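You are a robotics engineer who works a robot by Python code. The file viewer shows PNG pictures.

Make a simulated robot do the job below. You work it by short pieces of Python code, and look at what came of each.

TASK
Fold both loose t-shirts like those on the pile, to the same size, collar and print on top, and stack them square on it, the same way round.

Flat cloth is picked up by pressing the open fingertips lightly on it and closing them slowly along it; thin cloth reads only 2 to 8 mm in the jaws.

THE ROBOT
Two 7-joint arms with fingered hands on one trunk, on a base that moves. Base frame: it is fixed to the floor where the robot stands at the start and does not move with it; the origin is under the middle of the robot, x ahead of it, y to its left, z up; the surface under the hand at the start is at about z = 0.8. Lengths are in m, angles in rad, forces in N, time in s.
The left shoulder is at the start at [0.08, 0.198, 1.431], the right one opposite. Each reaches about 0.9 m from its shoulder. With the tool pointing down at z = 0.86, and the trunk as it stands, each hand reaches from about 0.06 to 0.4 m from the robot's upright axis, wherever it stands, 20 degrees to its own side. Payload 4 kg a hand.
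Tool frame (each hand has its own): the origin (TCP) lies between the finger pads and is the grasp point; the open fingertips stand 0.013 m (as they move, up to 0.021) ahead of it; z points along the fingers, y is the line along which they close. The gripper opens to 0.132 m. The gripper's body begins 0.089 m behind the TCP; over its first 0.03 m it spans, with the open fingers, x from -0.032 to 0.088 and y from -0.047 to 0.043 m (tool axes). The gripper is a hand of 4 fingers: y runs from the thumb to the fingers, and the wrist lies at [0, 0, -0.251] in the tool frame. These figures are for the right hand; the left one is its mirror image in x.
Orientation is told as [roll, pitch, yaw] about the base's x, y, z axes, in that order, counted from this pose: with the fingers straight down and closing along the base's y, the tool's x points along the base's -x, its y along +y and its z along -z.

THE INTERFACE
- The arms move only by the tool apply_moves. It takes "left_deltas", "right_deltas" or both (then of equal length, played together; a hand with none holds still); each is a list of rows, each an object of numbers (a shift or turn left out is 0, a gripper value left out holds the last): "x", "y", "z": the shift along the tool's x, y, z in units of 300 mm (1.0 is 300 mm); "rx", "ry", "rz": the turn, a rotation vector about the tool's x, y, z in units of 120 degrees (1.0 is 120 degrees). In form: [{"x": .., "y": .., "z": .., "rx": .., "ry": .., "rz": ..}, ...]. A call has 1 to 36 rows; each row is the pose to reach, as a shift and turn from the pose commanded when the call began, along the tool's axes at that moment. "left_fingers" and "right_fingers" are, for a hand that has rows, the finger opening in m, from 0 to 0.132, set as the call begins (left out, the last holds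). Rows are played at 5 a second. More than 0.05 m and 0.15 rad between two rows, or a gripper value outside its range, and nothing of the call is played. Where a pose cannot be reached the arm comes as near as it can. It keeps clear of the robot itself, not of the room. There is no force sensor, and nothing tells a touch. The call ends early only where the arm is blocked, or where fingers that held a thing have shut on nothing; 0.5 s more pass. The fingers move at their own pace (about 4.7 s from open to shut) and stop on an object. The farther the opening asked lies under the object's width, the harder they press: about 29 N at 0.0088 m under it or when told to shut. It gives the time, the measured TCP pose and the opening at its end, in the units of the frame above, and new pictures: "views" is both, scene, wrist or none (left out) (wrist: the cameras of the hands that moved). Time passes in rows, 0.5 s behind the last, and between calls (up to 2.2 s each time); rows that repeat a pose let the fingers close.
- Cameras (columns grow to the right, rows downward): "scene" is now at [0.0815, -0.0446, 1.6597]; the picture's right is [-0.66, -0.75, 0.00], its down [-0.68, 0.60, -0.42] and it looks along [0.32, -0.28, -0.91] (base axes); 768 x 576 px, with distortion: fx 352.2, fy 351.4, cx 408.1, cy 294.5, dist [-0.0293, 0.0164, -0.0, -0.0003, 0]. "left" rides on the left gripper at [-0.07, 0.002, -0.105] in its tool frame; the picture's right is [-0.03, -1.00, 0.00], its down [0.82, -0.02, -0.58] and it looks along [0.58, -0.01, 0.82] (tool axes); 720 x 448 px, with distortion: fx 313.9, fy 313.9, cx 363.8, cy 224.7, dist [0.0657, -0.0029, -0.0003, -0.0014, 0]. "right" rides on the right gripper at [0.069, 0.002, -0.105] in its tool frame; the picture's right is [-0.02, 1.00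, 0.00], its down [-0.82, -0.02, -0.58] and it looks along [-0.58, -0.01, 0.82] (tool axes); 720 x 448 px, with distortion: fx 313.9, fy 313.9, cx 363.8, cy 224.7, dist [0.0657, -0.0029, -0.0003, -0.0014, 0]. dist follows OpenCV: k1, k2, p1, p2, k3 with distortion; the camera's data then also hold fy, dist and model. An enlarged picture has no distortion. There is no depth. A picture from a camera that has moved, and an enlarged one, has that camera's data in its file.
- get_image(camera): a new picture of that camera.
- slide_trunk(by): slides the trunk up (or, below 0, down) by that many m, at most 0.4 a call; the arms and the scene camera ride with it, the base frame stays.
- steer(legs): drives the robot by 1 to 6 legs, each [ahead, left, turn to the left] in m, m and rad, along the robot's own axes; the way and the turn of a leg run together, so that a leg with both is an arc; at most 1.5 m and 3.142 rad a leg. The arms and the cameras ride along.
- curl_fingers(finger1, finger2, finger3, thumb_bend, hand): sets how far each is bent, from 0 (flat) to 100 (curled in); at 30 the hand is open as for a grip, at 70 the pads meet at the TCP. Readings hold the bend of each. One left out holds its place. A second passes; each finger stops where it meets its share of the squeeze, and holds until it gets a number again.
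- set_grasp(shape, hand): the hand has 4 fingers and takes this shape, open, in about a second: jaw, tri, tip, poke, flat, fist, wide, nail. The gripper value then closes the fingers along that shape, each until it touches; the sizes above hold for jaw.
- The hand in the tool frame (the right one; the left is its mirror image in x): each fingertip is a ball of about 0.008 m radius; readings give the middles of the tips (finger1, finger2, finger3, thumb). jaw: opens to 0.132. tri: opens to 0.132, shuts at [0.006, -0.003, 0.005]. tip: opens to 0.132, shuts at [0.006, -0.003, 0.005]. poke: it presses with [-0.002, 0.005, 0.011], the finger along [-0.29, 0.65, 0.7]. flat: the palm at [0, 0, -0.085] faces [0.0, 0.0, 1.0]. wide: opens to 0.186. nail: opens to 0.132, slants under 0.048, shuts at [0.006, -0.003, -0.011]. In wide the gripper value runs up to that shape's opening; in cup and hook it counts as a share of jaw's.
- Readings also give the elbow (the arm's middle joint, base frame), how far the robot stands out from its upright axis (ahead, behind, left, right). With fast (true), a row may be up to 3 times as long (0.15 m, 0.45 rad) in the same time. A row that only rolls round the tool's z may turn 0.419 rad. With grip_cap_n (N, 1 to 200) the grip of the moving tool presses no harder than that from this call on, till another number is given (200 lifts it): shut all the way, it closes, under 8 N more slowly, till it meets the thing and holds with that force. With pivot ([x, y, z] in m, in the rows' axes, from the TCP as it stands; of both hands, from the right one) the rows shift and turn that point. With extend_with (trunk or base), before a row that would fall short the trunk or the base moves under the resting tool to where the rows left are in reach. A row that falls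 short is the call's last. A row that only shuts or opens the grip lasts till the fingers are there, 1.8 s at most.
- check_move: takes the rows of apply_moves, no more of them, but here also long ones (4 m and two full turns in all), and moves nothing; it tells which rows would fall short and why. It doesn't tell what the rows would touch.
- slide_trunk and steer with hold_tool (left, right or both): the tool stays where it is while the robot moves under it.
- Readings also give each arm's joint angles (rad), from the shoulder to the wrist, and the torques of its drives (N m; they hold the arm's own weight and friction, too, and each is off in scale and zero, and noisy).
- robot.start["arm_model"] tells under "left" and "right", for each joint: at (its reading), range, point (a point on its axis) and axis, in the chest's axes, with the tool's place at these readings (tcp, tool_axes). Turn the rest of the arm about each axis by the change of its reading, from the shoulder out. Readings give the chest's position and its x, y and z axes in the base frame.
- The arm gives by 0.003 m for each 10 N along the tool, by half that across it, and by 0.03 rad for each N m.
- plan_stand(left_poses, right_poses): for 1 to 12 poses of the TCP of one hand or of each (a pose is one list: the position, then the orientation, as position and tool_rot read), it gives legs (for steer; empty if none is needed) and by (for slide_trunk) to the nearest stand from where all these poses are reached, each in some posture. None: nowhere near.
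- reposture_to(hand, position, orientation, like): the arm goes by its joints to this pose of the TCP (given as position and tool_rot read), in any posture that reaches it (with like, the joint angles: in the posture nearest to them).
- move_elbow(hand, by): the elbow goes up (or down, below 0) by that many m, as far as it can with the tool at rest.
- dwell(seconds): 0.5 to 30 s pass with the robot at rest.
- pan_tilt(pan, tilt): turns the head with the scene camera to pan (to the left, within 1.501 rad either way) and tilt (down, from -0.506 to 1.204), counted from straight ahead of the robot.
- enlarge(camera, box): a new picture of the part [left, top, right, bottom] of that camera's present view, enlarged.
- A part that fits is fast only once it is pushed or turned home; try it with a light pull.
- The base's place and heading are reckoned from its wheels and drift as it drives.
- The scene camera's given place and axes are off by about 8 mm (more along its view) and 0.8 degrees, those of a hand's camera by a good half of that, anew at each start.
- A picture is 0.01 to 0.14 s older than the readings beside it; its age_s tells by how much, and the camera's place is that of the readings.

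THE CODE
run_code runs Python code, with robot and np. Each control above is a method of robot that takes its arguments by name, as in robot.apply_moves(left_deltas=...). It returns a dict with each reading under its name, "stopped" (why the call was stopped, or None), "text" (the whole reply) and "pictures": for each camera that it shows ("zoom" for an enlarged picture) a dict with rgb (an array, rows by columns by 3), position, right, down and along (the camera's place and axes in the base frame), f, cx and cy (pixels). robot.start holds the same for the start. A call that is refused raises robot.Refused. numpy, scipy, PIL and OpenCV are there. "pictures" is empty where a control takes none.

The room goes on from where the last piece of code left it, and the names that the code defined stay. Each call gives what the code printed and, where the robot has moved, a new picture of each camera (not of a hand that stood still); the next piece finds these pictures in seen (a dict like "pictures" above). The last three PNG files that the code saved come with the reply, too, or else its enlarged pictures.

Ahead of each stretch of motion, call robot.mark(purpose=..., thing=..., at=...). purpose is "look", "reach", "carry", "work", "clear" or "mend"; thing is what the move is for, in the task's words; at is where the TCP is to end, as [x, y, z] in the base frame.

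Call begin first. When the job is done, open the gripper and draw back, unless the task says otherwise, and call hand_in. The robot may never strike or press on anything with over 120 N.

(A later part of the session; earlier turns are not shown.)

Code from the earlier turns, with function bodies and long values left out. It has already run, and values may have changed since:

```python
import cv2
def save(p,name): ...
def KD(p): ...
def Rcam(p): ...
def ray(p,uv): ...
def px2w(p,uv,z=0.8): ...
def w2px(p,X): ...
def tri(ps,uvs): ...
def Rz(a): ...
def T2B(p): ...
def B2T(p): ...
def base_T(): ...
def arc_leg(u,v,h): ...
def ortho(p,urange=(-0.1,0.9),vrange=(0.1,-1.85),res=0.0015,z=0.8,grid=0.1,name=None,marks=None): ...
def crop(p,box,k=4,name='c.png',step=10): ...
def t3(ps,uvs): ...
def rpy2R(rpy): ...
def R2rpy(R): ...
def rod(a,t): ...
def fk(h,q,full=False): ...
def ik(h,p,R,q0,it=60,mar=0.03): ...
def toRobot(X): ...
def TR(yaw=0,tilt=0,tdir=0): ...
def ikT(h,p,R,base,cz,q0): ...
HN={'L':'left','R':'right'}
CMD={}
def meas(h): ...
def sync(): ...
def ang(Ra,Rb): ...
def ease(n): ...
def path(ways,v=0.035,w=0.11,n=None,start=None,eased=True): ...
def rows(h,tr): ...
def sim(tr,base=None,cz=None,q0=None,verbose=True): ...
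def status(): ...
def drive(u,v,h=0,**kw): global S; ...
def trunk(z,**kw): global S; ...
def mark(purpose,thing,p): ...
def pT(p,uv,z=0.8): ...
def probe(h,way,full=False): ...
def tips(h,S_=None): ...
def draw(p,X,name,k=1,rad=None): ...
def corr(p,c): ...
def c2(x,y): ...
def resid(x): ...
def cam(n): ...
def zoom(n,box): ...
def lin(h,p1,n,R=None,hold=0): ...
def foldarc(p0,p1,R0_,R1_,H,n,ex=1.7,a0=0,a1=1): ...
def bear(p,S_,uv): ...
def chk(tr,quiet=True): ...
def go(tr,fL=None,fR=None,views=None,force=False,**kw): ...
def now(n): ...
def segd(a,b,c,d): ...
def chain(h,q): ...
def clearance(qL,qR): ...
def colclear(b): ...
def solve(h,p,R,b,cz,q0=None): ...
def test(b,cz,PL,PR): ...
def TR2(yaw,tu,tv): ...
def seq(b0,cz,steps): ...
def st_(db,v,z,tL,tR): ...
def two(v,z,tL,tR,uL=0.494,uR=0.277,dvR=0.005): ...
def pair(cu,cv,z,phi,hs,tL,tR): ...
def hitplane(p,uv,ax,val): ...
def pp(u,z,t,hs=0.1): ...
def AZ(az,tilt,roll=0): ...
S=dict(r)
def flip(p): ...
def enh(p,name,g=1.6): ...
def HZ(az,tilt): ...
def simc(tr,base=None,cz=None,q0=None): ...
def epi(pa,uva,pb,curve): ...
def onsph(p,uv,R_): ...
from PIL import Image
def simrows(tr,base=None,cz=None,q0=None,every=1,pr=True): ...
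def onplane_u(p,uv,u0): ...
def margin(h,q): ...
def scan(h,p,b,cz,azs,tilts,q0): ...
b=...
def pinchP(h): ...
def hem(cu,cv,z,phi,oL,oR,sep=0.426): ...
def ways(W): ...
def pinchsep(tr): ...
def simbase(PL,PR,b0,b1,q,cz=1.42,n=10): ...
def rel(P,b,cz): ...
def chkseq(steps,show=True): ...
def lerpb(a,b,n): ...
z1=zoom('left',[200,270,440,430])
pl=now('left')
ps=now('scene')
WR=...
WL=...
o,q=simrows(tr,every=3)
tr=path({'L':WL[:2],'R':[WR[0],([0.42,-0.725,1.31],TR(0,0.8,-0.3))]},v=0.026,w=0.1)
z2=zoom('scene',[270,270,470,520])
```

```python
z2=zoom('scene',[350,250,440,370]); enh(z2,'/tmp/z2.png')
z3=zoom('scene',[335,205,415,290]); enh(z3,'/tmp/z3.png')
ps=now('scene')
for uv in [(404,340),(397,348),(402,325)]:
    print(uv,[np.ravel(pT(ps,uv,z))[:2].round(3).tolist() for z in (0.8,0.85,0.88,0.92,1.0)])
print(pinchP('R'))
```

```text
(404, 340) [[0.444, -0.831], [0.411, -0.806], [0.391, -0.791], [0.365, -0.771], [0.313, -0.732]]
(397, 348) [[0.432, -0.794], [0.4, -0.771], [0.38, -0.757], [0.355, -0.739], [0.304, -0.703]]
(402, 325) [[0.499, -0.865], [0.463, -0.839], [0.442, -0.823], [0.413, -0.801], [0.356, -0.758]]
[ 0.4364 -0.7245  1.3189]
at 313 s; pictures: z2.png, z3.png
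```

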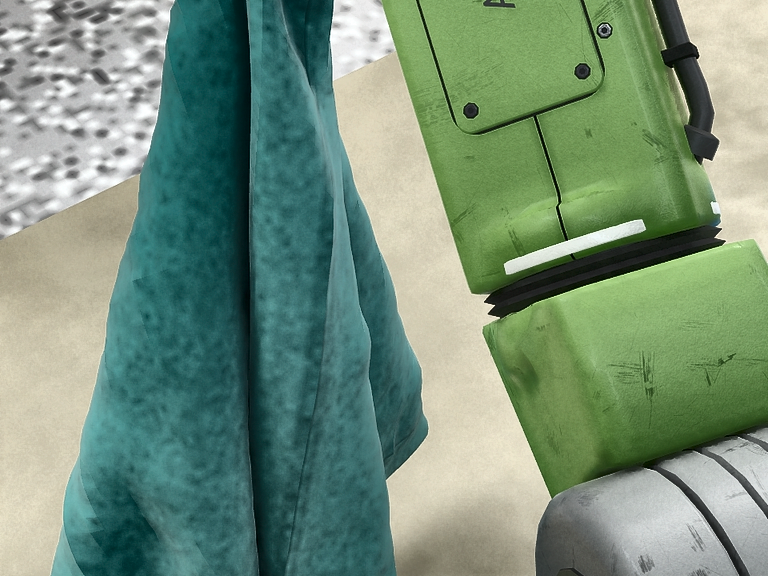

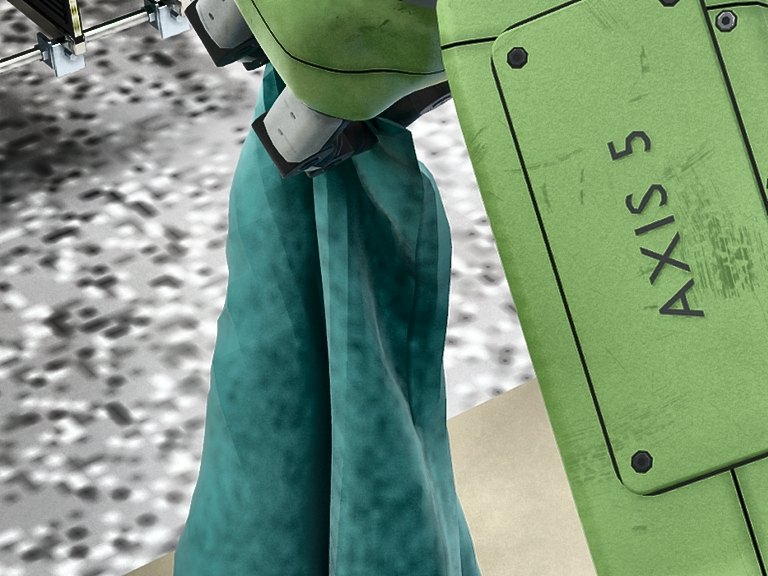

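```python
b0=tuple(base_T()); b4=(-0.10,-0.83,-0.02); cz=1.421
def ride(P,ba,bb): 
    Q=Rz(bb[2]-ba[2]); return (Q@(np.array(P[0])-[ba[0],ba[1],0])+[bb[0],bb[1],0],Q@P[1])
st=[(b,cz,(ride(CMD['L'],b0,b),CMD['R'])) for b in lerpb(b0,b4,5)]
print([s[2][0][0].round(2) for s in st])
WR=[([0.415,-0.73,1.235],TR(0,0.75,0.0)),([0.52,-0.755,1.13],TR(0,0.75,0.25)),([0.68,-0.795,1.0],TR(0,0.9,0.4))]
WL=[([0.53,-0.45,1.09],TR(0.6,0.25,0.2)),([0.45,-0.52,1.07],TR(0.7,0.15,0.0)),([0.36,-0.62,1.02],TR(0.9,0.0,0.0))]
st+=[(b4,cz,(a,b)) for a,b in zip(WL,WR)]
chkseq(st)
```

```text
[array([ 0.59, -0.44,  1.1 ]), array([ 0.61, -0.44,  1.1 ]), array([ 0.62, -0.44,  1.1 ]), array([ 0.62, -0.44,  1.1 ]), array([ 0.6 , -0.45,  1.1 ])]
right hand would fall short: row 8 (row 8: joint 3, 5 at its end (1 is at the shoulder); short by 0.044 m and 0.052 rad; another posture of the arm reaches the last pose; with extend_with the robot looks for a place from which the rows are in reach)
1 [-0.2  -0.41 -0.55] v -0.44 z 1.10 e 0.000 0.000 clr 0.209 mar 0.44 0.52 Rwrist [0.52 0.02 0.06] [ 0.3  0.8  0.3  0.8  2.4  2.1 -1.9] [-0.4  0.6  0.8  1.1  2.3  2.   0.7]
2 [-0.18 -0.52 -0.42] v -0.44 z 1.10 e 0.000 0.000 clr 0.193 mar 0.44 0.67 Rwrist [0.45 0.03 0.06] [ 0.3  0.8  0.3  0.8  2.4  2.1 -1.9] [-0.5  0.4  1.   1.2  2.1  2.2  0.7]
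3 [-0.15 -0.62 -0.28] v -0.44 z 1.10 e 0.000 0.000 clr 0.158 mar 0.44 0.52 Rwrist [0.4  0.06 0.06] [ 0.3  0.8  0.3  0.8  2.4  2.1 -1.9] [-0.7  0.2  1.1  1.2  1.8  2.3  0.8]
4 [-0.13 -0.73 -0.15] v -0.44 z 1.10 e 0.000 0.000 clr 0.118 mar 0.44 0.41 Rwrist [0.36 0.11 0.06] [ 0.3  0.8  0.3  0.8  2.4  2.1 -1.9] [-0.8  0.2  1.1  1.2  1.5  2.5  0.9]
5 [-0.1  -0.83 -0.02] v -0.45 z 1.10 e 0.000 0.000 clr 0.081 mar 0.44 0.32 Rwrist [0.34 0.17 0.06] [ 0.3  0.8  0.3  0.8  2.4  2.1 -1.9] [-0.9  0.3  1.1  1.   1.3  2.5  1. ]
6 [-0.1  -0.83 -0.02] v -0.45 z 1.09 e 0.000 0.000 clr 0.110 mar 0.51 0.50 Rwrist [ 0.34  0.11 -0.  ] [ 0.4  0.5  0.6  1.1  2.3  2.4 -2.2] [-0.9  0.1  1.   1.4  1.7  2.4  1.2]
7 [-0.1  -0.83 -0.02] v -0.52 z 1.07 e 0.000 0.000 clr 0.140 mar 0.16 0.48 Rwrist [ 0.45  0.04 -0.11] [ 0.3  0.1  0.8  1.3  2.   2.7 -2.3] [-0.6  0.2  0.5  1.5  2.4  1.8  1.5]
8 [-0.1  -0.83 -0.02] v -0.62 z 1.02 e 0.000 0.031 clr 0.142 mar 0.04 0.03 Rwrist [ 0.58 -0.   -0.25] [ 0.1 -0.3  1.1  1.3  1.9  2.8 -2. ] [-0.4  0.7 -0.   1.   2.8  0.9  1.8]
at 313 s; pictures: scene
```

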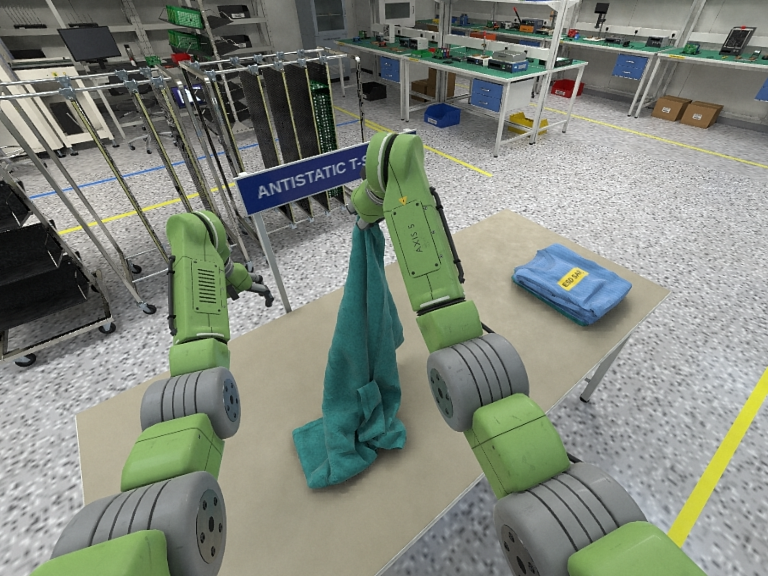

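```python
b4=(-0.07,-0.82,-0.03)
st=[(b,cz,(ride(CMD['L'],b0,b),CMD['R'])) for b in lerpb(b0,b4,5)]
WR=[([0.415,-0.73,1.235],TR(0,0.7,0.0)),([0.52,-0.755,1.13],TR(0,0.7,0.1)),([0.68,-0.795,1.0],TR(0,0.8,0.1))]
WL=[([0.55,-0.45,1.09],TR(0.6,0.25,0.2)),([0.47,-0.52,1.07],TR(0.7,0.2,0.0)),([0.38,-0.62,1.0],TR(0.9,0.1,0.0))]
st+=[(b4,cz,(a,b)) for a,b in zip(WL,WR)]
chkseq(st)
mark('mend','teal t-shirt: lay the slipped hem corner open on the table',WR[-1][0])
r=drive(*b4,hold_tool='right'); status()
z2=zoom('scene',[200,200,480,470]); enh(z2,'/tmp/z2.png')
```

```text
every row is in reach
1 [-0.2  -0.41 -0.55] v -0.44 z 1.10 e 0.000 0.000 clr 0.212 mar 0.44 0.53 Rwrist [0.52 0.01 0.06] [ 0.3  0.8  0.3  0.8  2.4  2.1 -1.9] [-0.4  0.5  0.8  1.1  2.3  2.   0.7]
2 [-0.17 -0.51 -0.42] v -0.44 z 1.10 e 0.000 0.000 clr 0.195 mar 0.44 0.64 Rwrist [0.44 0.03 0.06] [ 0.3  0.8  0.3  0.8  2.4  2.1 -1.9] [-0.5  0.3  1.   1.2  2.   2.2  0.7]
3 [-0.13 -0.62 -0.29] v -0.44 z 1.10 e 0.000 0.000 clr 0.159 mar 0.44 0.48 Rwrist [0.38 0.06 0.06] [ 0.3  0.8  0.3  0.8  2.4  2.1 -1.9] [-0.7  0.2  1.1  1.3  1.7  2.4  0.7]
4 [-0.1  -0.72 -0.16] v -0.44 z 1.10 e 0.000 0.000 clr 0.115 mar 0.44 0.35 Rwrist [0.34 0.1  0.06] [ 0.3  0.8  0.3  0.8  2.4  2.1 -1.9] [-0.9  0.1  1.2  1.2  1.5  2.5  0.8]
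5 [-0.07 -0.82 -0.03] v -0.45 z 1.10 e 0.000 0.000 clr 0.072 mar 0.44 0.24 Rwrist [0.31 0.16 0.06] [ 0.3  0.8  0.3  0.8  2.4  2.1 -1.9] [-1.   0.2  1.2  1.   1.2  2.6  0.9]
6 [-0.07 -0.82 -0.03] v -0.45 z 1.09 e 0.000 0.000 clr 0.110 mar 0.46 0.35 Rwrist [0.32 0.1  0.01] [ 0.4  0.4  0.6  1.1  2.3  2.4 -2.2] [-0.9  0.   1.   1.4  1.6  2.5  1.1]
7 [-0.07 -0.82 -0.03] v -0.52 z 1.07 e 0.000 0.000 clr 0.124 mar 0.19 0.69 Rwrist [ 0.43  0.06 -0.1 ] [ 0.3  0.   0.8  1.4  2.1  2.7 -2.2] [-0.6  0.2  0.5  1.5  2.2  2.   1.4]
8 [-0.07 -0.82 -0.03] v -0.62 z 1.00 e 0.000 0.000 clr 0.121 mar 0.15 0.27 Rwrist [ 0.57  0.02 -0.25] [ 0.  -0.3  0.7  1.7  2.   2.7 -1.8] [-0.4  0.6  0.1  1.   2.6  1.1  1.8]
t 324.6 base [-0.072 -0.826 -0.032] chest 1.4209 stopped None
L [ 0.6305 -0.4502  1.1012] err [0. 0. 0.] 0.000 w 0.0912 tipz [0.0044, 0.0045, 0.005, 0.0049] q [0.316, 0.763, 0.349, 0.873, 2.403, 2.147, -1.944]
R [ 0.4202 -0.7259  1.3102] err [0. 0. 0.] 0.000 w 0.0 tipz [0.0055, 0.0061, 0.0042, 0.0038] q [-0.997, 0.218, 1.215, 1.035, 1.199, 2.634, 0.885]
at 325 s; pictures: scene, left, z2.png
```

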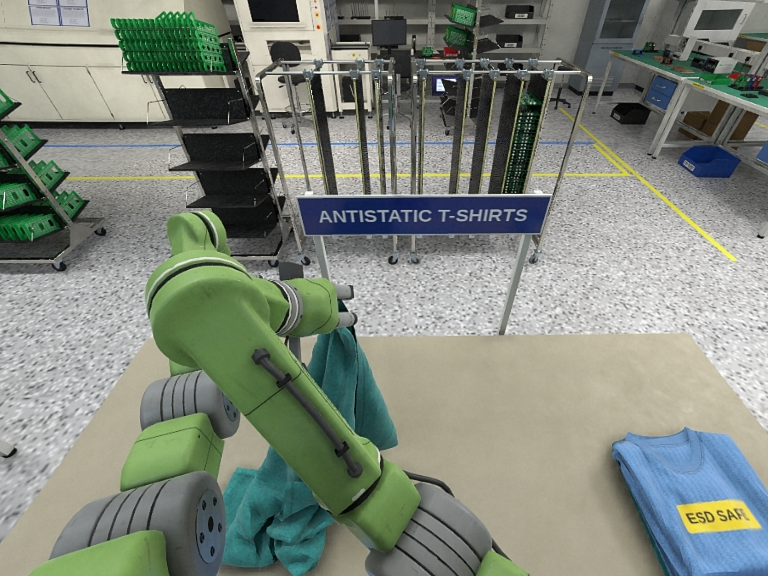

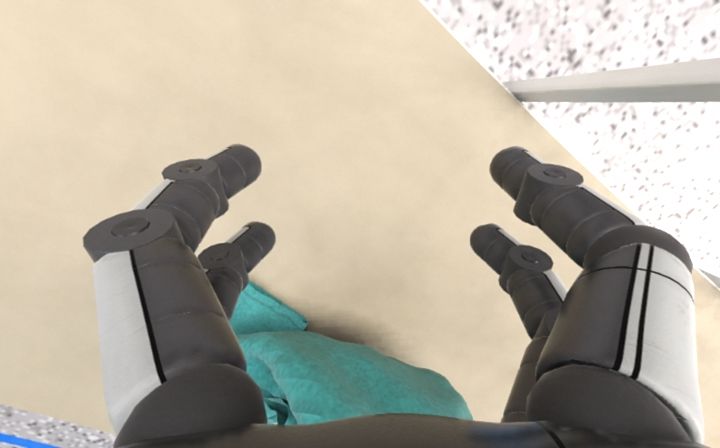

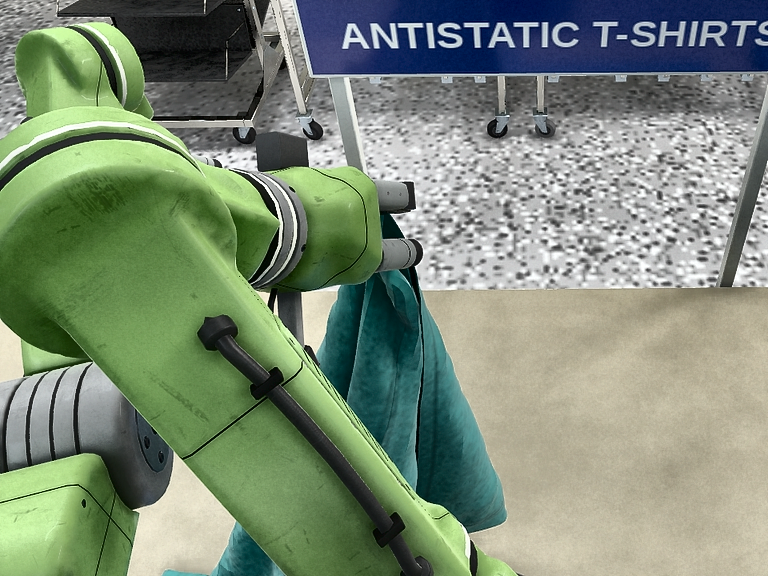

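```python
z2=zoom('scene',[300,320,420,470]); enh(z2,'/tmp/z2.png')
ps2=now('scene')
print(t3([ps,ps2],[(404,340),(398,445)]))
for uv in [(355,430),(354,445),(352,455)]:
    print(uv,[np.ravel(pT(ps2,uv,z))[:2].round(3).tolist() for z in (0.85,0.88,0.92,1.0)])
```

```text
(array([ 0.4205, -0.8122,  0.8374]), [[-0.3, -0.3], [0.2, 0.5]])
(355, 430) [[0.455, -0.706], [0.44, -0.71], [0.421, -0.716], [0.382, -0.728]]
(354, 445) [[0.417, -0.707], [0.404, -0.712], [0.387, -0.718], [0.352, -0.73]]
(352, 455) [[0.394, -0.705], [0.381, -0.709], [0.365, -0.715], [0.332, -0.728]]
at 325 s; pictures: z2.png
```

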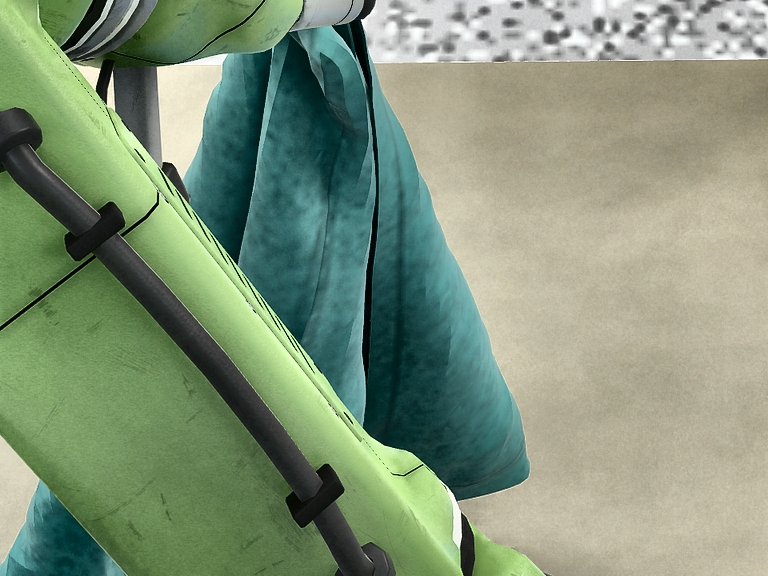

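```python
WR=[([0.407,-0.77,1.295],TR(0,0.75,-0.1)),([0.40,-0.78,1.23],TR(0,0.65,0.0)),([0.51,-0.78,1.135],TR(0,0.6,0.2)),([0.675,-0.775,1.012],TR(0,0.65,0.25))]
WL=[([0.57,-0.43,1.10],TR(0.8,0.25,0.2)),([0.50,-0.44,1.085],TR(1.0,0.25,0.2)),([0.41,-0.50,1.05],TR(1.3,0.15,0.1)),([0.35,-0.61,0.99],TR(1.57,0.05,0.0))]
tr=path({'L':WL,'R':WR},v=0.024,w=0.09); o,q=simrows(tr,every=4); print(o[:,0].min(),len(o))
if o[:,0].min()>0.05:
    r=go(tr,fL=0.05); status()
    z2=zoom('scene',[280,380,480,530]); enh(z2,'/tmp/z2.png')
```

```text
0 clr 0.083 sep 0.413 e 0.000 0.000 elL [ 0.27 -0.54  1.25] elR [ 0.12 -0.86  1.26] L [ 0.62 -0.44  1.1 ] R [ 0.42 -0.74  1.31] [ 0.3  0.7  0.4  0.9  2.4  2.2 -1.9] [-1.   0.2  1.2  1.1  1.2  2.6  0.9]
4 clr 0.137 sep 0.411 e 0.000 0.000 elL [ 0.21 -0.54  1.2 ] elR [ 0.11 -0.9   1.23] L [ 0.54 -0.43  1.1 ] R [ 0.4  -0.78  1.27] [ 0.4  0.4  0.6  1.2  2.3  2.4 -2. ] [-0.9 -0.1  1.3  1.4  1.4  2.7  0.9]
8 clr 0.171 sep 0.339 e 0.000 0.000 elL [ 0.15 -0.56  1.17] elR [ 0.12 -0.92  1.17] L [ 0.45 -0.46  1.07] R [ 0.43 -0.78  1.19] [ 0.4  0.   0.8  1.4  2.1  2.7 -1.9] [-0.7  0.   0.9  1.6  1.8  2.5  1.1]
12 clr 0.179 sep 0.307 e 0.000 0.000 elL [ 0.1  -0.6   1.15] elR [ 0.17 -0.93  1.16] L [ 0.4  -0.52  1.04] R [ 0.54 -0.78  1.11] [ 0.3 -0.2  0.9  1.5  1.9  2.8 -1.8] [-0.5  0.3  0.5  1.5  2.3  2.   1.3]
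16 clr 0.163 sep 0.332 e 0.000 0.000 elL [ 0.06 -0.62  1.13] elR [ 0.21 -0.92  1.18] L [ 0.36 -0.57  1.01] R [ 0.62 -0.78  1.05] [ 0.2 -0.3  0.8  1.7  1.9  2.8 -1.5] [-0.5  0.5  0.2  1.2  2.6  1.6  1.5]
20 clr 0.149 sep 0.365 e 0.000 0.000 elL [ 0.05 -0.62  1.12] elR [ 0.25 -0.92  1.21] L [ 0.35 -0.61  0.99] R [ 0.68 -0.78  1.01] [ 0.1 -0.3  0.7  1.7  1.9  2.8 -1.3] [-0.4  0.8  0.1  0.9  2.7  1.2  1.6]
0.08344774030688357 21
t 330.5 base [-0.072 -0.826 -0.032] chest 1.4213 stopped None
L [ 0.351  -0.61    0.9898] err [ 1.  -0.  -0.2] 0.004 w 0.0504 tipz [0.006, 0.0047, 0.0046, 0.0045] q [0.093, -0.466, 0.942, 1.555, 2.066, 2.615, -1.136]
R [ 0.6747 -0.7758  1.012 ] err [-0.3 -0.8  0. ] 0.004 w 0.0 tipz [0.0055, 0.0061, 0.0042, 0.0038] q [-0.415, 0.723, 0.091, 0.902, 2.698, 1.258, 1.628]
at 331 s; pictures: scene, right, left, z2.png
```

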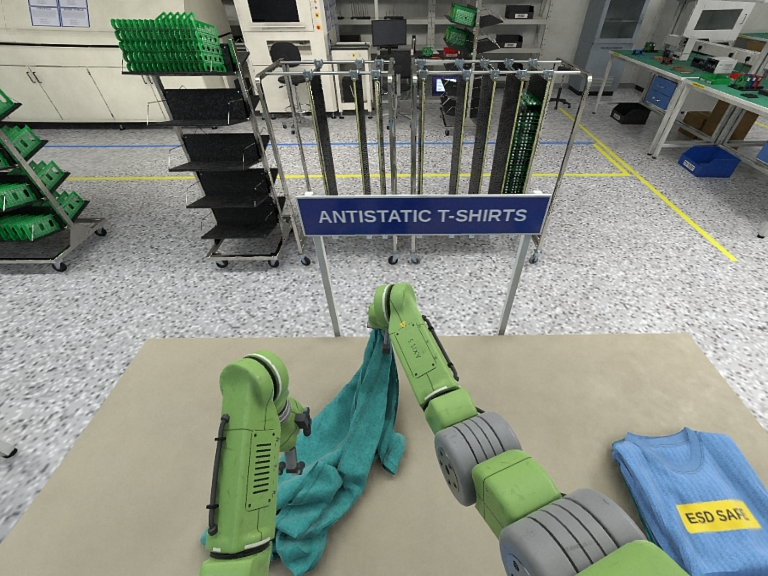

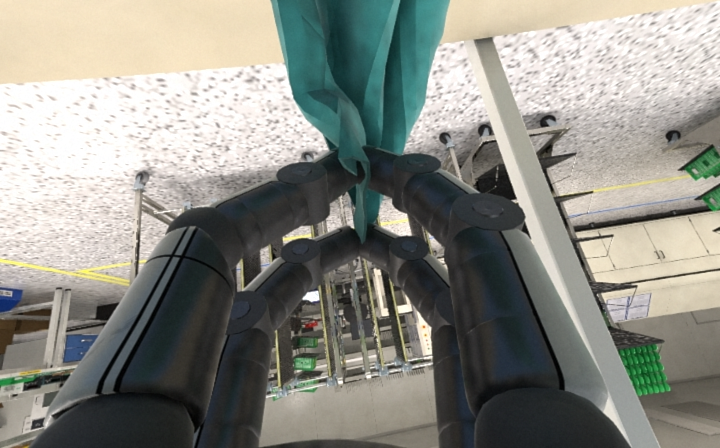

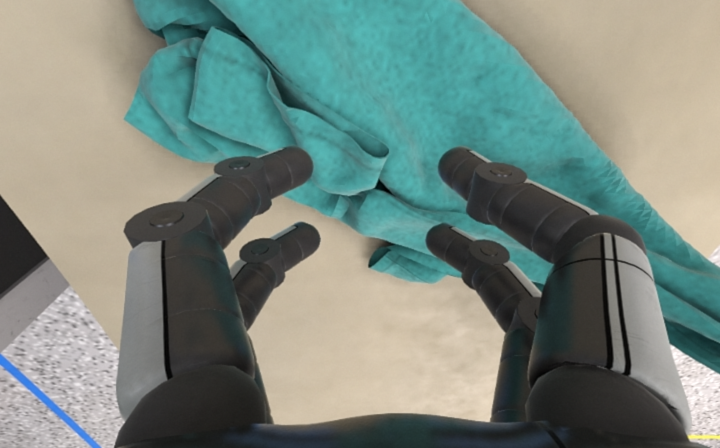

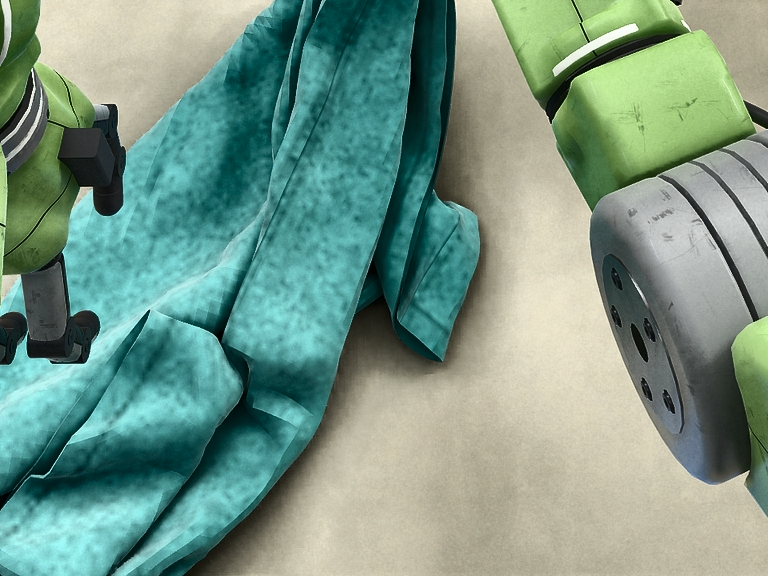

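```python
zs=zoom('scene',[350,410,440,490]); enh(zs,'/tmp/z1.png')
zl=zoom('left',[340,215,480,305]); enh(zl,'/tmp/z2.png')
zs2=zoom('scene',[340,325,440,450]); enh(zs2,'/tmp/z3.png')
```

```text
at 332 s; pictures: z1.png, z2.png, z3.png
```

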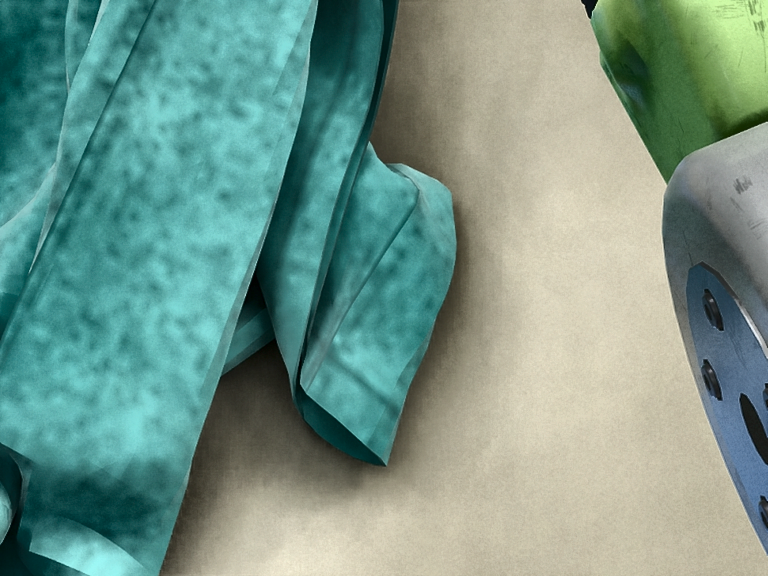

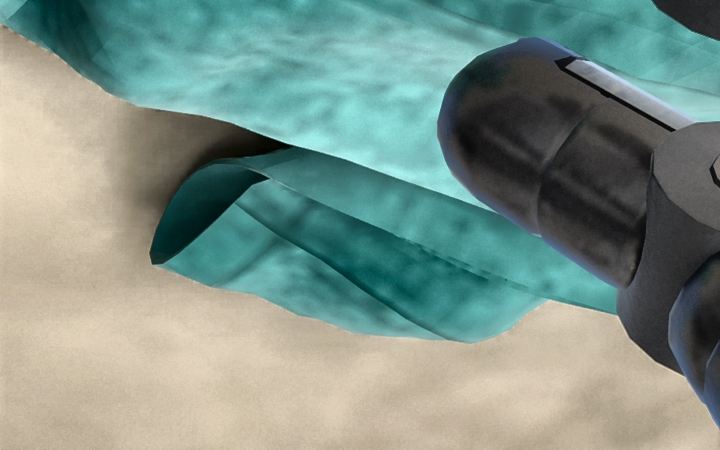

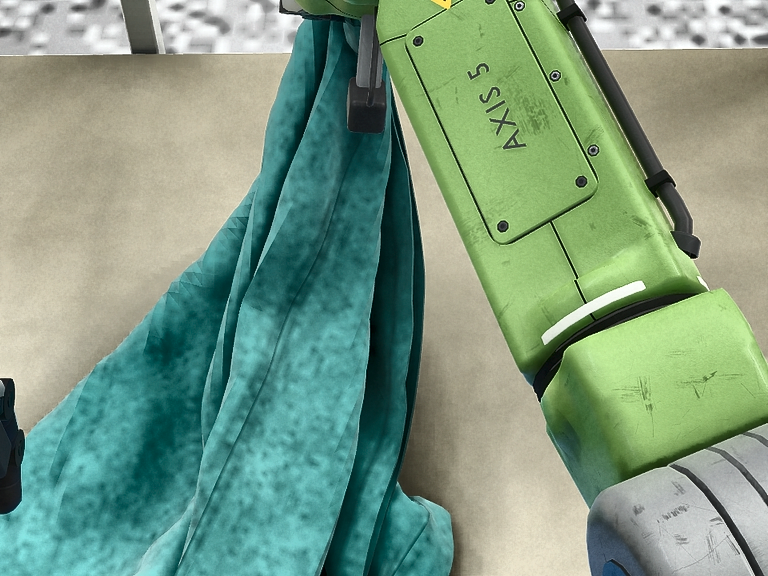

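```python
print('corner',t3([zs,zl],[(386,465),(152,263)]))
print('mouth top',t3([zs,zl],[(302,385),(240,200)]))
print('mouth top b',t3([zs,zl],[(302,385),(268,177)]))
print('fold end',t3([zs,zl],[(417,195),(470,342)]))
for nm,p,uvs in (('scene',zs,[(386,465),(405,400),(430,335),(455,260),(452,195),(400,163),(302,385),(303,420),(340,450),(340,340),(380,260),(260,290),(215,400),(240,320)]),('left',zl,[(152,263),(240,290),(370,335),(470,342),(545,300),(165,210),(210,165),(280,150)])):
    for uv in uvs: print(nm,uv,[np.ravel(pT(p,uv,z))[:2].round(3).tolist() for z in (0.803,0.815,0.83)])
ortho(zs,(0.33,0.56),(-0.68,-0.92),0.0004,0.808,0.02,'/tmp/o1.png');ortho(zl,(0.33,0.56),(-0.68,-0.92),0.0004,0.808,0.02,'/tmp/o2.png');
```

```text
corner (array([ 0.3626, -0.8065,  0.8124]), [[0.6, -1.8], [-1.8, -0.6]])
mouth top (array([ 0.3829, -0.7781,  0.823 ]), [[-0.4, 2.5], [3.3, 1.5]])
mouth top b (array([ 0.3885, -0.7779,  0.814 ]), [[1.0, -4.1], [-4.9, -1.8]])
fold end (array([ 0.4407, -0.8162,  0.8332]), [[-0.3, 6.6], [8.8, 3.2]])
scene (386, 465) [[0.365, -0.806], [0.361, -0.806], [0.356, -0.807]]
scene (405, 400) [[0.386, -0.812], [0.382, -0.812], [0.376, -0.813]]
scene (430, 335) [[0.408, -0.821], [0.403, -0.821], [0.397, -0.821]]
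scene (455, 260) [[0.433, -0.829], [0.428, -0.829], [0.422, -0.829]]
scene (452, 195) [[0.457, -0.828], [0.451, -0.828], [0.444, -0.828]]
scene (400, 163) [[0.469, -0.809], [0.463, -0.81], [0.456, -0.81]]
scene (302, 385) [[0.391, -0.777], [0.387, -0.778], [0.381, -0.779]]
scene (303, 420) [[0.38, -0.778], [0.376, -0.779], [0.37, -0.78]]
scene (340, 450) [[0.37, -0.791], [0.366, -0.791], [0.361, -0.792]]
scene (340, 340) [[0.406, -0.79], [0.401, -0.79], [0.395, -0.791]]
scene (380, 260) [[0.434, -0.803], [0.429, -0.803], [0.422, -0.804]]
scene (260, 290) [[0.424, -0.761], [0.419, -0.762], [0.412, -0.763]]
scene (215, 400) [[0.387, -0.748], [0.382, -0.749], [0.377, -0.75]]
scene (240, 320) [[0.413, -0.755], [0.408, -0.756], [0.402, -0.757]]
left (152, 263) [[0.364, -0.816], [0.363, -0.804], [0.362, -0.79]]
left (240, 290) [[0.387, -0.826], [0.385, -0.814], [0.383, -0.799]]
left (370, 335) [[0.422, -0.843], [0.419, -0.831], [0.415, -0.815]]
left (470, 342) [[0.45, -0.847], [0.445, -0.834], [0.44, -0.818]]
left (545, 300) [[0.467, -0.832], [0.462, -0.82], [0.456, -0.805]]
left (165, 210) [[0.367, -0.798], [0.366, -0.787], [0.364, -0.774]]
left (210, 165) [[0.377, -0.784], [0.376, -0.774], [0.374, -0.761]]
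left (280, 150) [[0.394, -0.779], [0.392, -0.77], [0.389, -0.757]]
at 332 s; pictures: o1.png, o2.png
```

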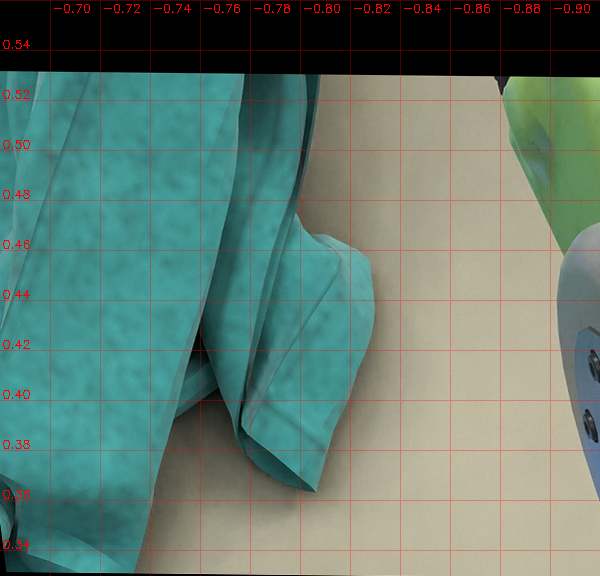

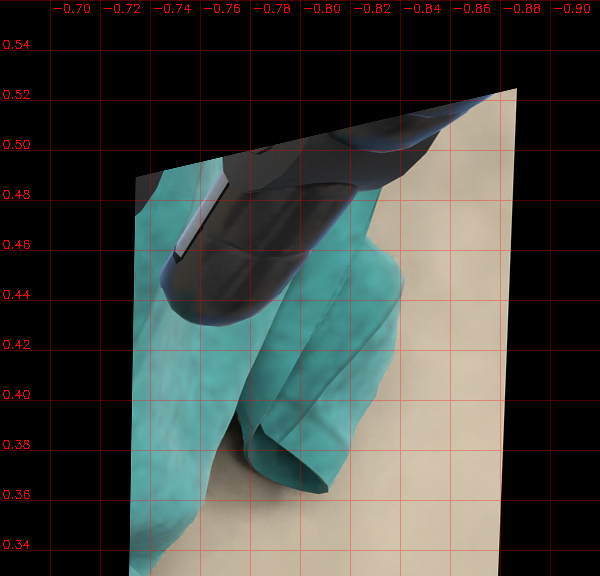

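```python
def curve3(pa,ua,pb,cb,zr=(0.8,1.0)):
    cb=np.array(cb,float); dense=np.concatenate([np.linspace(cb[i],cb[i+1],30) for i in range(len(cb)-1)]); out=[]
    for uv in ua:
        zs_=np.linspace(*zr,400); X=np.array([np.ravel(px2w(pa,uv,z)) for z in zs_]); q=w2px(pb,X)
        d=np.linalg.norm(q[:,None]-dense[None],axis=2).min(1); i=d.argmin(); out.append(B2T(X[i])); print(uv,np.ravel(out[-1]).round(3),'res %.1f'%d[i])
    return out
print('hem top edge'); curve3(zs,[(303,370),(312,320),(325,270),(340,215),(358,150)],zl,[(268,177),(400,238),(480,272),(560,298),(615,312)])
print('valley'); curve3(zs,[(320,360),(350,305),(385,240),(415,200)],zl,[(240,205),(320,250),(400,312),(470,342)])
print('seam'); curve3(zs,[(395,430),(408,390),(430,335),(452,270)],zl,[(152,263),(240,290),(300,315),(370,335),(470,342)])
s_=np.array([0.951,-0.308,0]); n_=np.array([0.308,0.951,0]); A=np.array([0.363,-0.8065,0.8135])
Pp=A+0.033*s_+0.009*n_
q0={'L':np.array(S['left_joint angles']),'R':np.array(S['right_joint angles'])}
for dz in (0,0.05,0.1):
  for R in (TR(2.83),TR(2.83,0.15,-1.88)):
    q=q0['L'].copy(); q[0]=-0.4; q[6]=0.6
    q,e=ikT('L',Pp+[0,0,dz],R,base_T(),1.421,q); print(dz,e.round(4),q.round(2),clearance(q,q0['R']).round(3))
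b=base_T(); print([(Rz(b[2])@x+[b[0],b[1],1.421]).round(2) for x in chain('R',q0['R'])]); print([(Rz(b[2])@x+[b[0],b[1],1.421]).round(2) for x in chain('L',q)])
```

```text
hem top edge
(303, 370) [ 0.391 -0.778  0.816] res 1.2
(312, 320) [ 0.405 -0.781  0.823] res 1.3
(325, 270) [ 0.419 -0.785  0.829] res 1.5
(340, 215) [ 0.436 -0.79   0.835] res 0.7
(358, 150) [ 0.457 -0.796  0.839] res 0.1
valley
(320, 360) [ 0.391 -0.784  0.825] res 1.2
(350, 305) [ 0.407 -0.794  0.83 ] res 1.3
(385, 240) [ 0.426 -0.806  0.836] res 0.3
(415, 200) [ 0.441 -0.816  0.834] res 11.6
seam
(395, 430) [ 0.372 -0.809  0.814] res 1.4
(408, 390) [ 0.385 -0.813  0.816] res 0.7
(430, 335) [ 0.402 -0.821  0.818] res 0.6
(452, 270) [ 0.423 -0.828  0.818] res 0.4
Traceback (most recent call last):
  File "code136", line 16, in <module>
    q,e=ikT('L',Pp+[0,0,dz],R,base_T(),1.421,q); print(dz,e.round(4),q.round(2),clearance(q,q0['R']).round(3))
        ~~~^^^^^^^^^^^^^^^^^^^^^^^^^^^^^^^^^^^^
  File "code10", line 16, in ikT
    return ik(h,pc,Rc,q0)
  File "code9", line 20, in ik
    m=AMp[h];q=np.array(q0,float);lo=m['rg'][:,0]+mar;hi=m['rg'][:,1]-mar
      ~~~^^^
KeyError: 'L'
at 332 s; pictures: none, as the robot has not moved
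```

```python
az=-0.39; s_=np.array([np.cos(az),np.sin(az),0]); n_=np.array([-np.sin(az),np.cos(az),0]); A=np.array([0.363,-0.8055,0.8135])
Pp=A+0.033*s_+0.008*n_; Rp=TR(np.pi+az); print(Pp)
for dz in (0,0.05,0.1):
  for R in (Rp,TR(np.pi+az,0.15,-1.96)):
    q=q0['L'].copy(); q[0]=-0.4; q[6]=0.6
    q,e=ikT('left',Pp+[0,0,dz],R,base_T(),1.421,q); print(dz,e.round(4),q.round(2),clearance(q,q0['R']).round(3))
b=base_T(); print([(Rz(b[2])@x+[b[0],b[1],1.421]).round(2) for x in chain('R',q0['R'])]); print([(Rz(b[2])@x+[b[0],b[1],1.421]).round(2) for x in chain('L',q)])
# raised right wrist alternatives
qLp,_=ikT('left',Pp+[0,0,0.05],Rp,base_T(),1.421,q)
for p,R in [([0.675,-0.775,1.012],TR(0,0.45,0.3)),([0.66,-0.775,1.04],TR(0,0.3,0.3)),([0.65,-0.78,1.04],TR(0,0.25,0.8)),([0.65,-0.80,1.04],TR(0,0.3,0.6))]:
    qr,e=ikT('right',p,R,base_T(),1.421,q0['R']); print(p,e.round(4),qr.round(2),clearance(qLp,qr).round(3))
```

```text
[ 0.3966 -0.8106  0.8135]
0 0.0001 [-0.41  0.14  0.24  1.14  2.55  1.86  1.03] 0.046
0 0.0002 [-0.32  0.15  0.23  1.14  2.7   1.85  0.94] 0.06
0.05 0.0 [-0.41  0.07  0.37  1.24  2.44  2.07  0.92] -0.0
0.05 0.0 [-0.32  0.08  0.35  1.24  2.59  2.07  0.85] 0.018
0.1 0.0 [-0.41  0.01  0.54  1.26  2.32  2.27  0.8 ] -0.041
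0.1 0.0 [-0.32  0.02  0.51  1.27  2.47  2.27  0.74] -0.016
[array([-0.  , -1.02,  1.42]), array([ 0.1 , -0.98,  1.3 ]), array([ 0.24, -0.93,  1.21]), array([ 0.52, -0.81,  1.22]), array([ 0.63, -0.79,  1.07]), array([ 0.67, -0.78,  1.02])]
[array([ 0.01, -0.63,  1.42]), array([ 0.02, -0.63,  1.25]), array([ 0.12, -0.67,  1.13]), array([ 0.41, -0.78,  1.16]), array([ 0.4 , -0.8 ,  0.98]), array([ 0.4 , -0.81,  0.91])]
[0.675, -0.775, 1.012] 0.0001 [-0.4   1.04 -0.03  0.56  2.74  1.31  1.57] 0.045
[0.66, -0.775, 1.04] 0.0003 [-0.4   1.35 -0.21  0.33  2.73  1.38  1.55] 0.099
[0.65, -0.78, 1.04] 0.0068 [-0.35  1.44 -0.26  0.23  2.83  1.4   1.46] 0.119
[0.65, -0.8, 1.04] 0.0 [-0.33  1.03  0.05  0.58  2.74  1.65  1.37] 0.081
at 332 s; pictures: none, as the robot has not moved
```

```python
PR=([0.662,-0.785,1.03],TR(0,0.36,0.3))
WL=[([0.335,-0.70,0.945],TR(2.05,0.05,-1.0)),([0.365,-0.785,0.89],TR(2.55,0.03,-1.5)),(Pp+[0,0,0.047],Rp)]
WR=[([0.666,-0.782,1.024],TR(0,0.45,0.28)),PR,PR]
tr=path({'L':WL,'R':WR},v=0.028,w=0.12); o,q=simrows(tr,every=3); print(o[:,0].min(),len(o))
if o[:,0].min()>0.035:
    mark('mend','teal t-shirt: take the slipped hem corner again',Pp)
    r=go(tr,fL=0.023); status()
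    zl=zoom('left',[260,120,470,330]); enh(zl,'/tmp/z2.png')
```

```text
0 clr 0.140 sep 0.363 e 0.000 0.000 elL [ 0.04 -0.63  1.13] elR [ 0.25 -0.92  1.22] L [ 0.35 -0.62  0.98] R [ 0.67 -0.78  1.01] [ 0.1 -0.5  0.9  1.6  2.1  2.6 -1. ] [-0.4  0.8  0.1  0.9  2.7  1.3  1.6]
3 clr 0.102 sep 0.352 e 0.000 0.000 elL [ 0.03 -0.63  1.11] elR [ 0.27 -0.91  1.25] L [ 0.34 -0.68  0.95] R [ 0.67 -0.78  1.02] [-0.1 -0.4  0.7  1.7  2.1  2.6 -0.5] [-0.4  0.9  0.1  0.7  2.7  1.4  1.5]
6 clr 0.063 sep 0.336 e 0.000 0.000 elL [ 0.06 -0.64  1.1 ] elR [ 0.29 -0.91  1.27] L [ 0.35 -0.76  0.91] R [ 0.66 -0.78  1.03] [-0.3 -0.1  0.4  1.6  2.3  2.4  0.2] [-0.4  1.   0.   0.6  2.7  1.5  1.5]
9 clr 0.064 sep 0.320 e 0.000 0.000 elL [ 0.1  -0.67  1.1 ] elR [ 0.29 -0.91  1.29] L [ 0.38 -0.8   0.87] R [ 0.66 -0.78  1.03] [-0.4  0.1  0.2  1.4  2.4  2.2  0.8] [-0.4  1.   0.   0.6  2.7  1.5  1.5]
0.06102379144834038 11
t 334.5 base [-0.072 -0.826 -0.032] chest 1.4213 stopped None
L [ 0.397  -0.8113  0.86  ] err [ 0.4 -0.6 -0.5] 0.005 w 0.023 tipz [0.0044, 0.0044, 0.0053, 0.0048] q [-0.415, 0.15, 0.182, 1.372, 2.417, 2.101, 0.906]
R [ 0.6622 -0.7856  1.0299] err [ 0.2 -0.6 -0.1] 0.006 w 0.0 tipz [0.0055, 0.0061, 0.0042, 0.0038] q [-0.387, 0.995, 0.047, 0.616, 2.669, 1.539, 1.484]
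at 335 s; pictures: scene, right, left, z2.png
```

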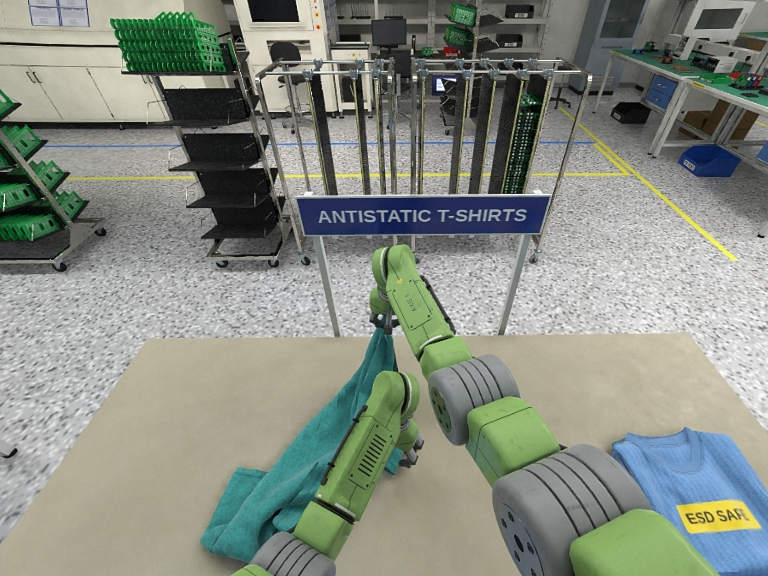

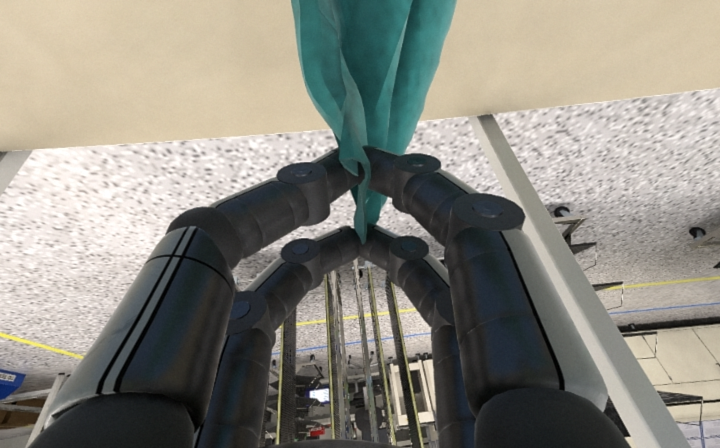

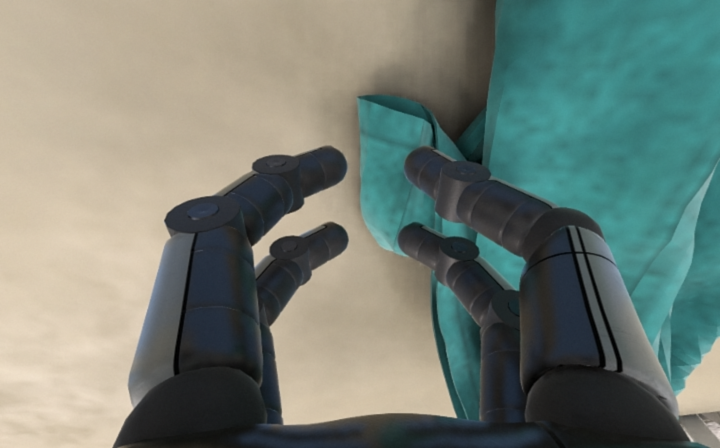

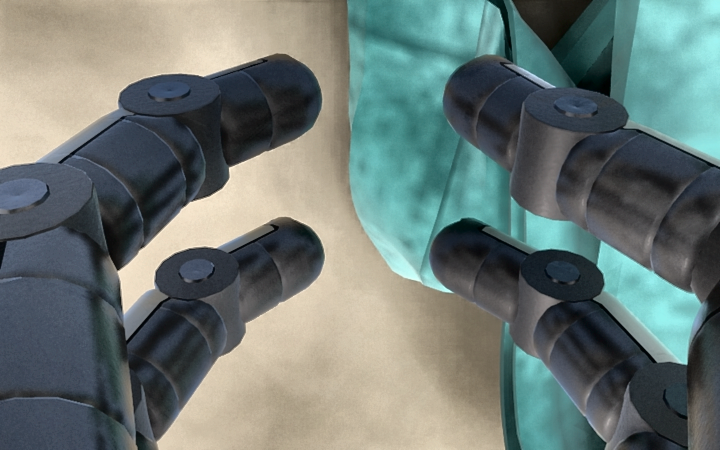

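```python
pl=now('left')
def landing(h,p,R,pic,name,z=0.816,sc=2):
    tp=np.array(S[HN[h]+'_fingertips']); X=np.array(p)+tp@R.T; im=cv2.resize(pic['rgb'],None,fx=sc,fy=sc,interpolation=cv2.INTER_CUBIC)
    for x in X:
        th=np.linspace(0,2*np.pi,24); c=np.c_[x[0]+0.008*np.cos(th),x[1]+0.008*np.sin(th),np.full(24,z)]
        cv2.polylines(im,[(w2px(pic,T2B(c))*sc).round().astype(np.int32)],True,(255,0,0),1)
    Image.fromarray(im).save(name); return X
zl=zoom('left',[260,70,500,280])
X=landing('L',Pp,Rp,zl,'/tmp/l.png',sc=1); print(X.round(3))
for uv in [(359,96),(360,150),(361,210),(380,245),(432,122)]: print(uv,[np.ravel(pT(pl,uv,z))[:2].round(3).tolist() for z in (0.805,0.816,0.825)])
```

```text
[[ 0.373 -0.821  0.809]
 [ 0.406 -0.835  0.809]
 [ 0.42  -0.8    0.808]
 [ 0.386 -0.786  0.809]]
(359, 96) [[0.365, -0.806], [0.362, -0.804], [0.36, -0.804]]
(360, 150) [[0.39, -0.816], [0.386, -0.814], [0.383, -0.812]]
(361, 210) [[0.426, -0.83], [0.42, -0.827], [0.414, -0.825]]
(380, 245) [[0.457, -0.828], [0.448, -0.826], [0.441, -0.823]]
(432, 122) [[0.39, -0.776], [0.386, -0.777], [0.383, -0.777]]
at 335 s; pictures: l.png
```

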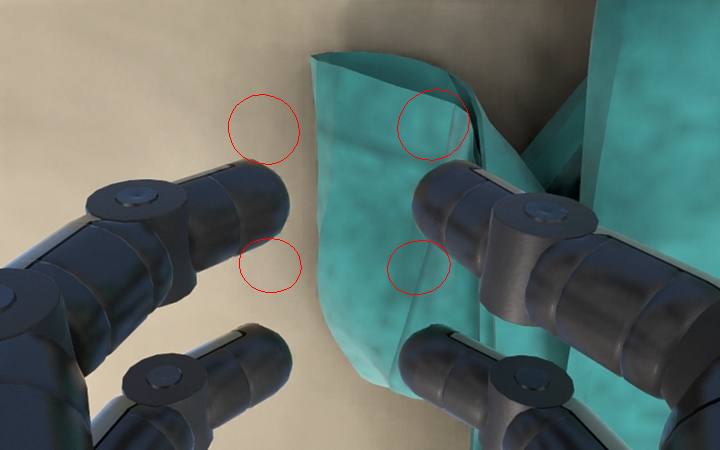

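```python
Pp2=Pp+0.005*s_-0.0005*n_
t=path({'L':[(Pp2+[0,0,0.02],Rp),(Pp2,Rp)]},v=0.011)
r=go(t); status()
r=go({'L':lin('L',Pp2+0.007*n_,6,hold=1)},fL=0.0); status()
zl=zoom('left',[260,90,480,290]); enh(zl,'/tmp/z2.png')
```

```text
t 336.0 base [-0.072 -0.826 -0.032] chest 1.4215 stopped None
L [ 0.403  -0.8138  0.8162] err [ 2.  -0.8  2.7] 0.013 w 0.0232 tipz [0.0044, 0.0044, 0.0048, 0.0048] q [-0.415, 0.22, 0.089, 1.248, 2.531, 1.88, 1.026]
R [ 0.6614 -0.7854  1.0302] err [-0.6 -0.4  0.2] 0.006 w 0.0 tipz [0.0055, 0.0061, 0.0042, 0.0038] q [-0.387, 0.997, 0.045, 0.613, 2.67, 1.536, 1.485]
t 338.2 base [-0.072 -0.826 -0.032] chest 1.4213 stopped None
L [ 0.4062 -0.8081  0.8166] err [ 2.6 -1.5  3.1] 0.009 w 0.0 tipz [0.0061, 0.0064, 0.0051, 0.0063] q [-0.398, 0.218, 0.091, 1.251, 2.536, 1.88, 1.007]
R [ 0.6621 -0.7859  1.0299] err [ 0.1 -0.9 -0.1] 0.006 w 0.0 tipz [0.0055, 0.0061, 0.0042, 0.0038] q [-0.387, 0.998, 0.044, 0.613, 2.67, 1.536, 1.485]
at 339 s; pictures: scene, left, z2.png
```

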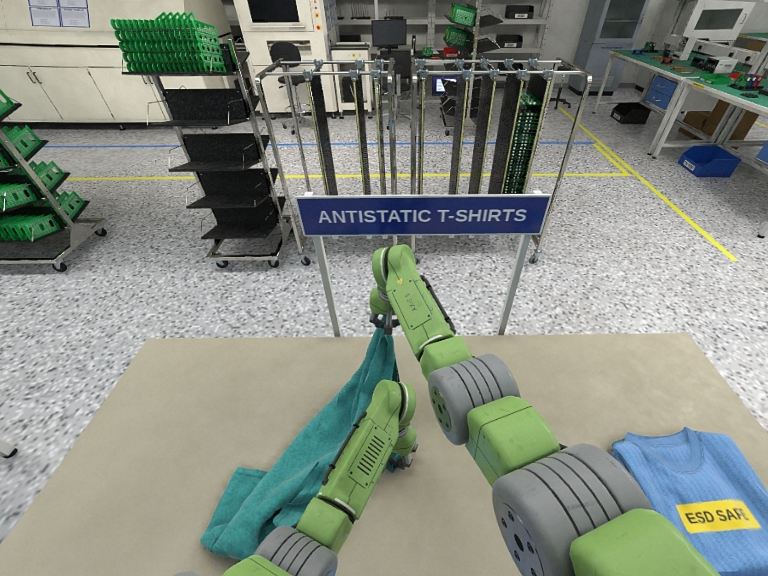

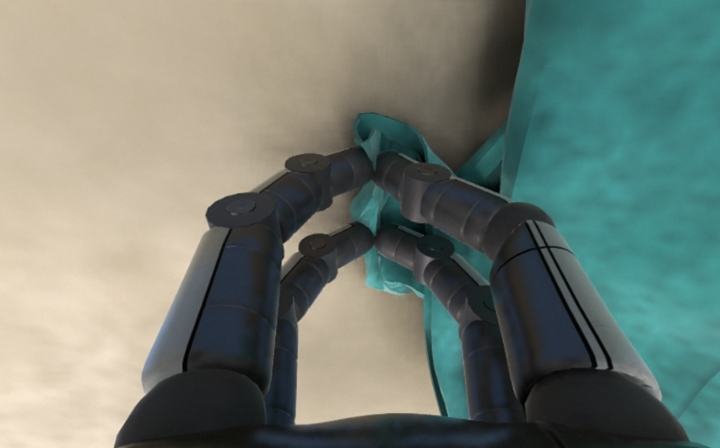

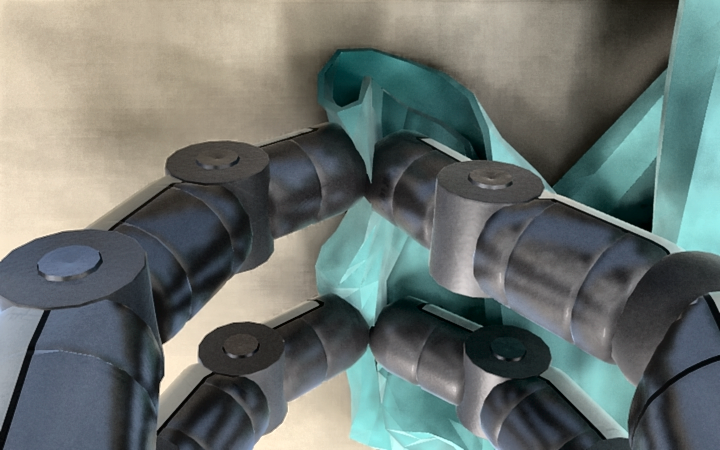

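```python
print(np.array(S['left_fingertips']))
p0=CMD['L'][0]
t=path({'L':[(p0+[-0.003,0.003,0.02],Rp),(p0+[-0.012,0.012,0.05],TR(2.6))]},v=0.012)
r=go(t); status(); print(np.array(S['left_fingertips']))
zl=zoom('left',[260,90,480,290]); enh(zl,'/tmp/z2.png')
```

```text
[[-0.0176  0.0077  0.0061]
 [ 0.0182  0.0066  0.0064]
 [ 0.0175 -0.0081  0.0051]
 [-0.0181 -0.0054  0.0063]]
t 340.2 base [-0.072 -0.826 -0.032] chest 1.4213 stopped None
L [ 0.3925 -0.7955  0.8633] err [ 0.8 -1.  -0.2] 0.004 w 0.0 tipz [0.0065, 0.0064, 0.0051, 0.005] q [-0.382, 0.098, 0.216, 1.408, 2.407, 2.128, 0.712]
R [ 0.6625 -0.7856  1.0297] err [ 0.5 -0.6 -0.3] 0.006 w 0.0 tipz [0.0055, 0.0061, 0.0042, 0.0038] q [-0.387, 0.997, 0.045, 0.614, 2.67, 1.539, 1.485]
[[-0.0184  0.0067  0.0065]
 [ 0.0182  0.0066  0.0064]
 [ 0.0175 -0.0081  0.0051]
 [-0.0171 -0.0045  0.005 ]]
at 341 s; pictures: scene, left, z2.png
```

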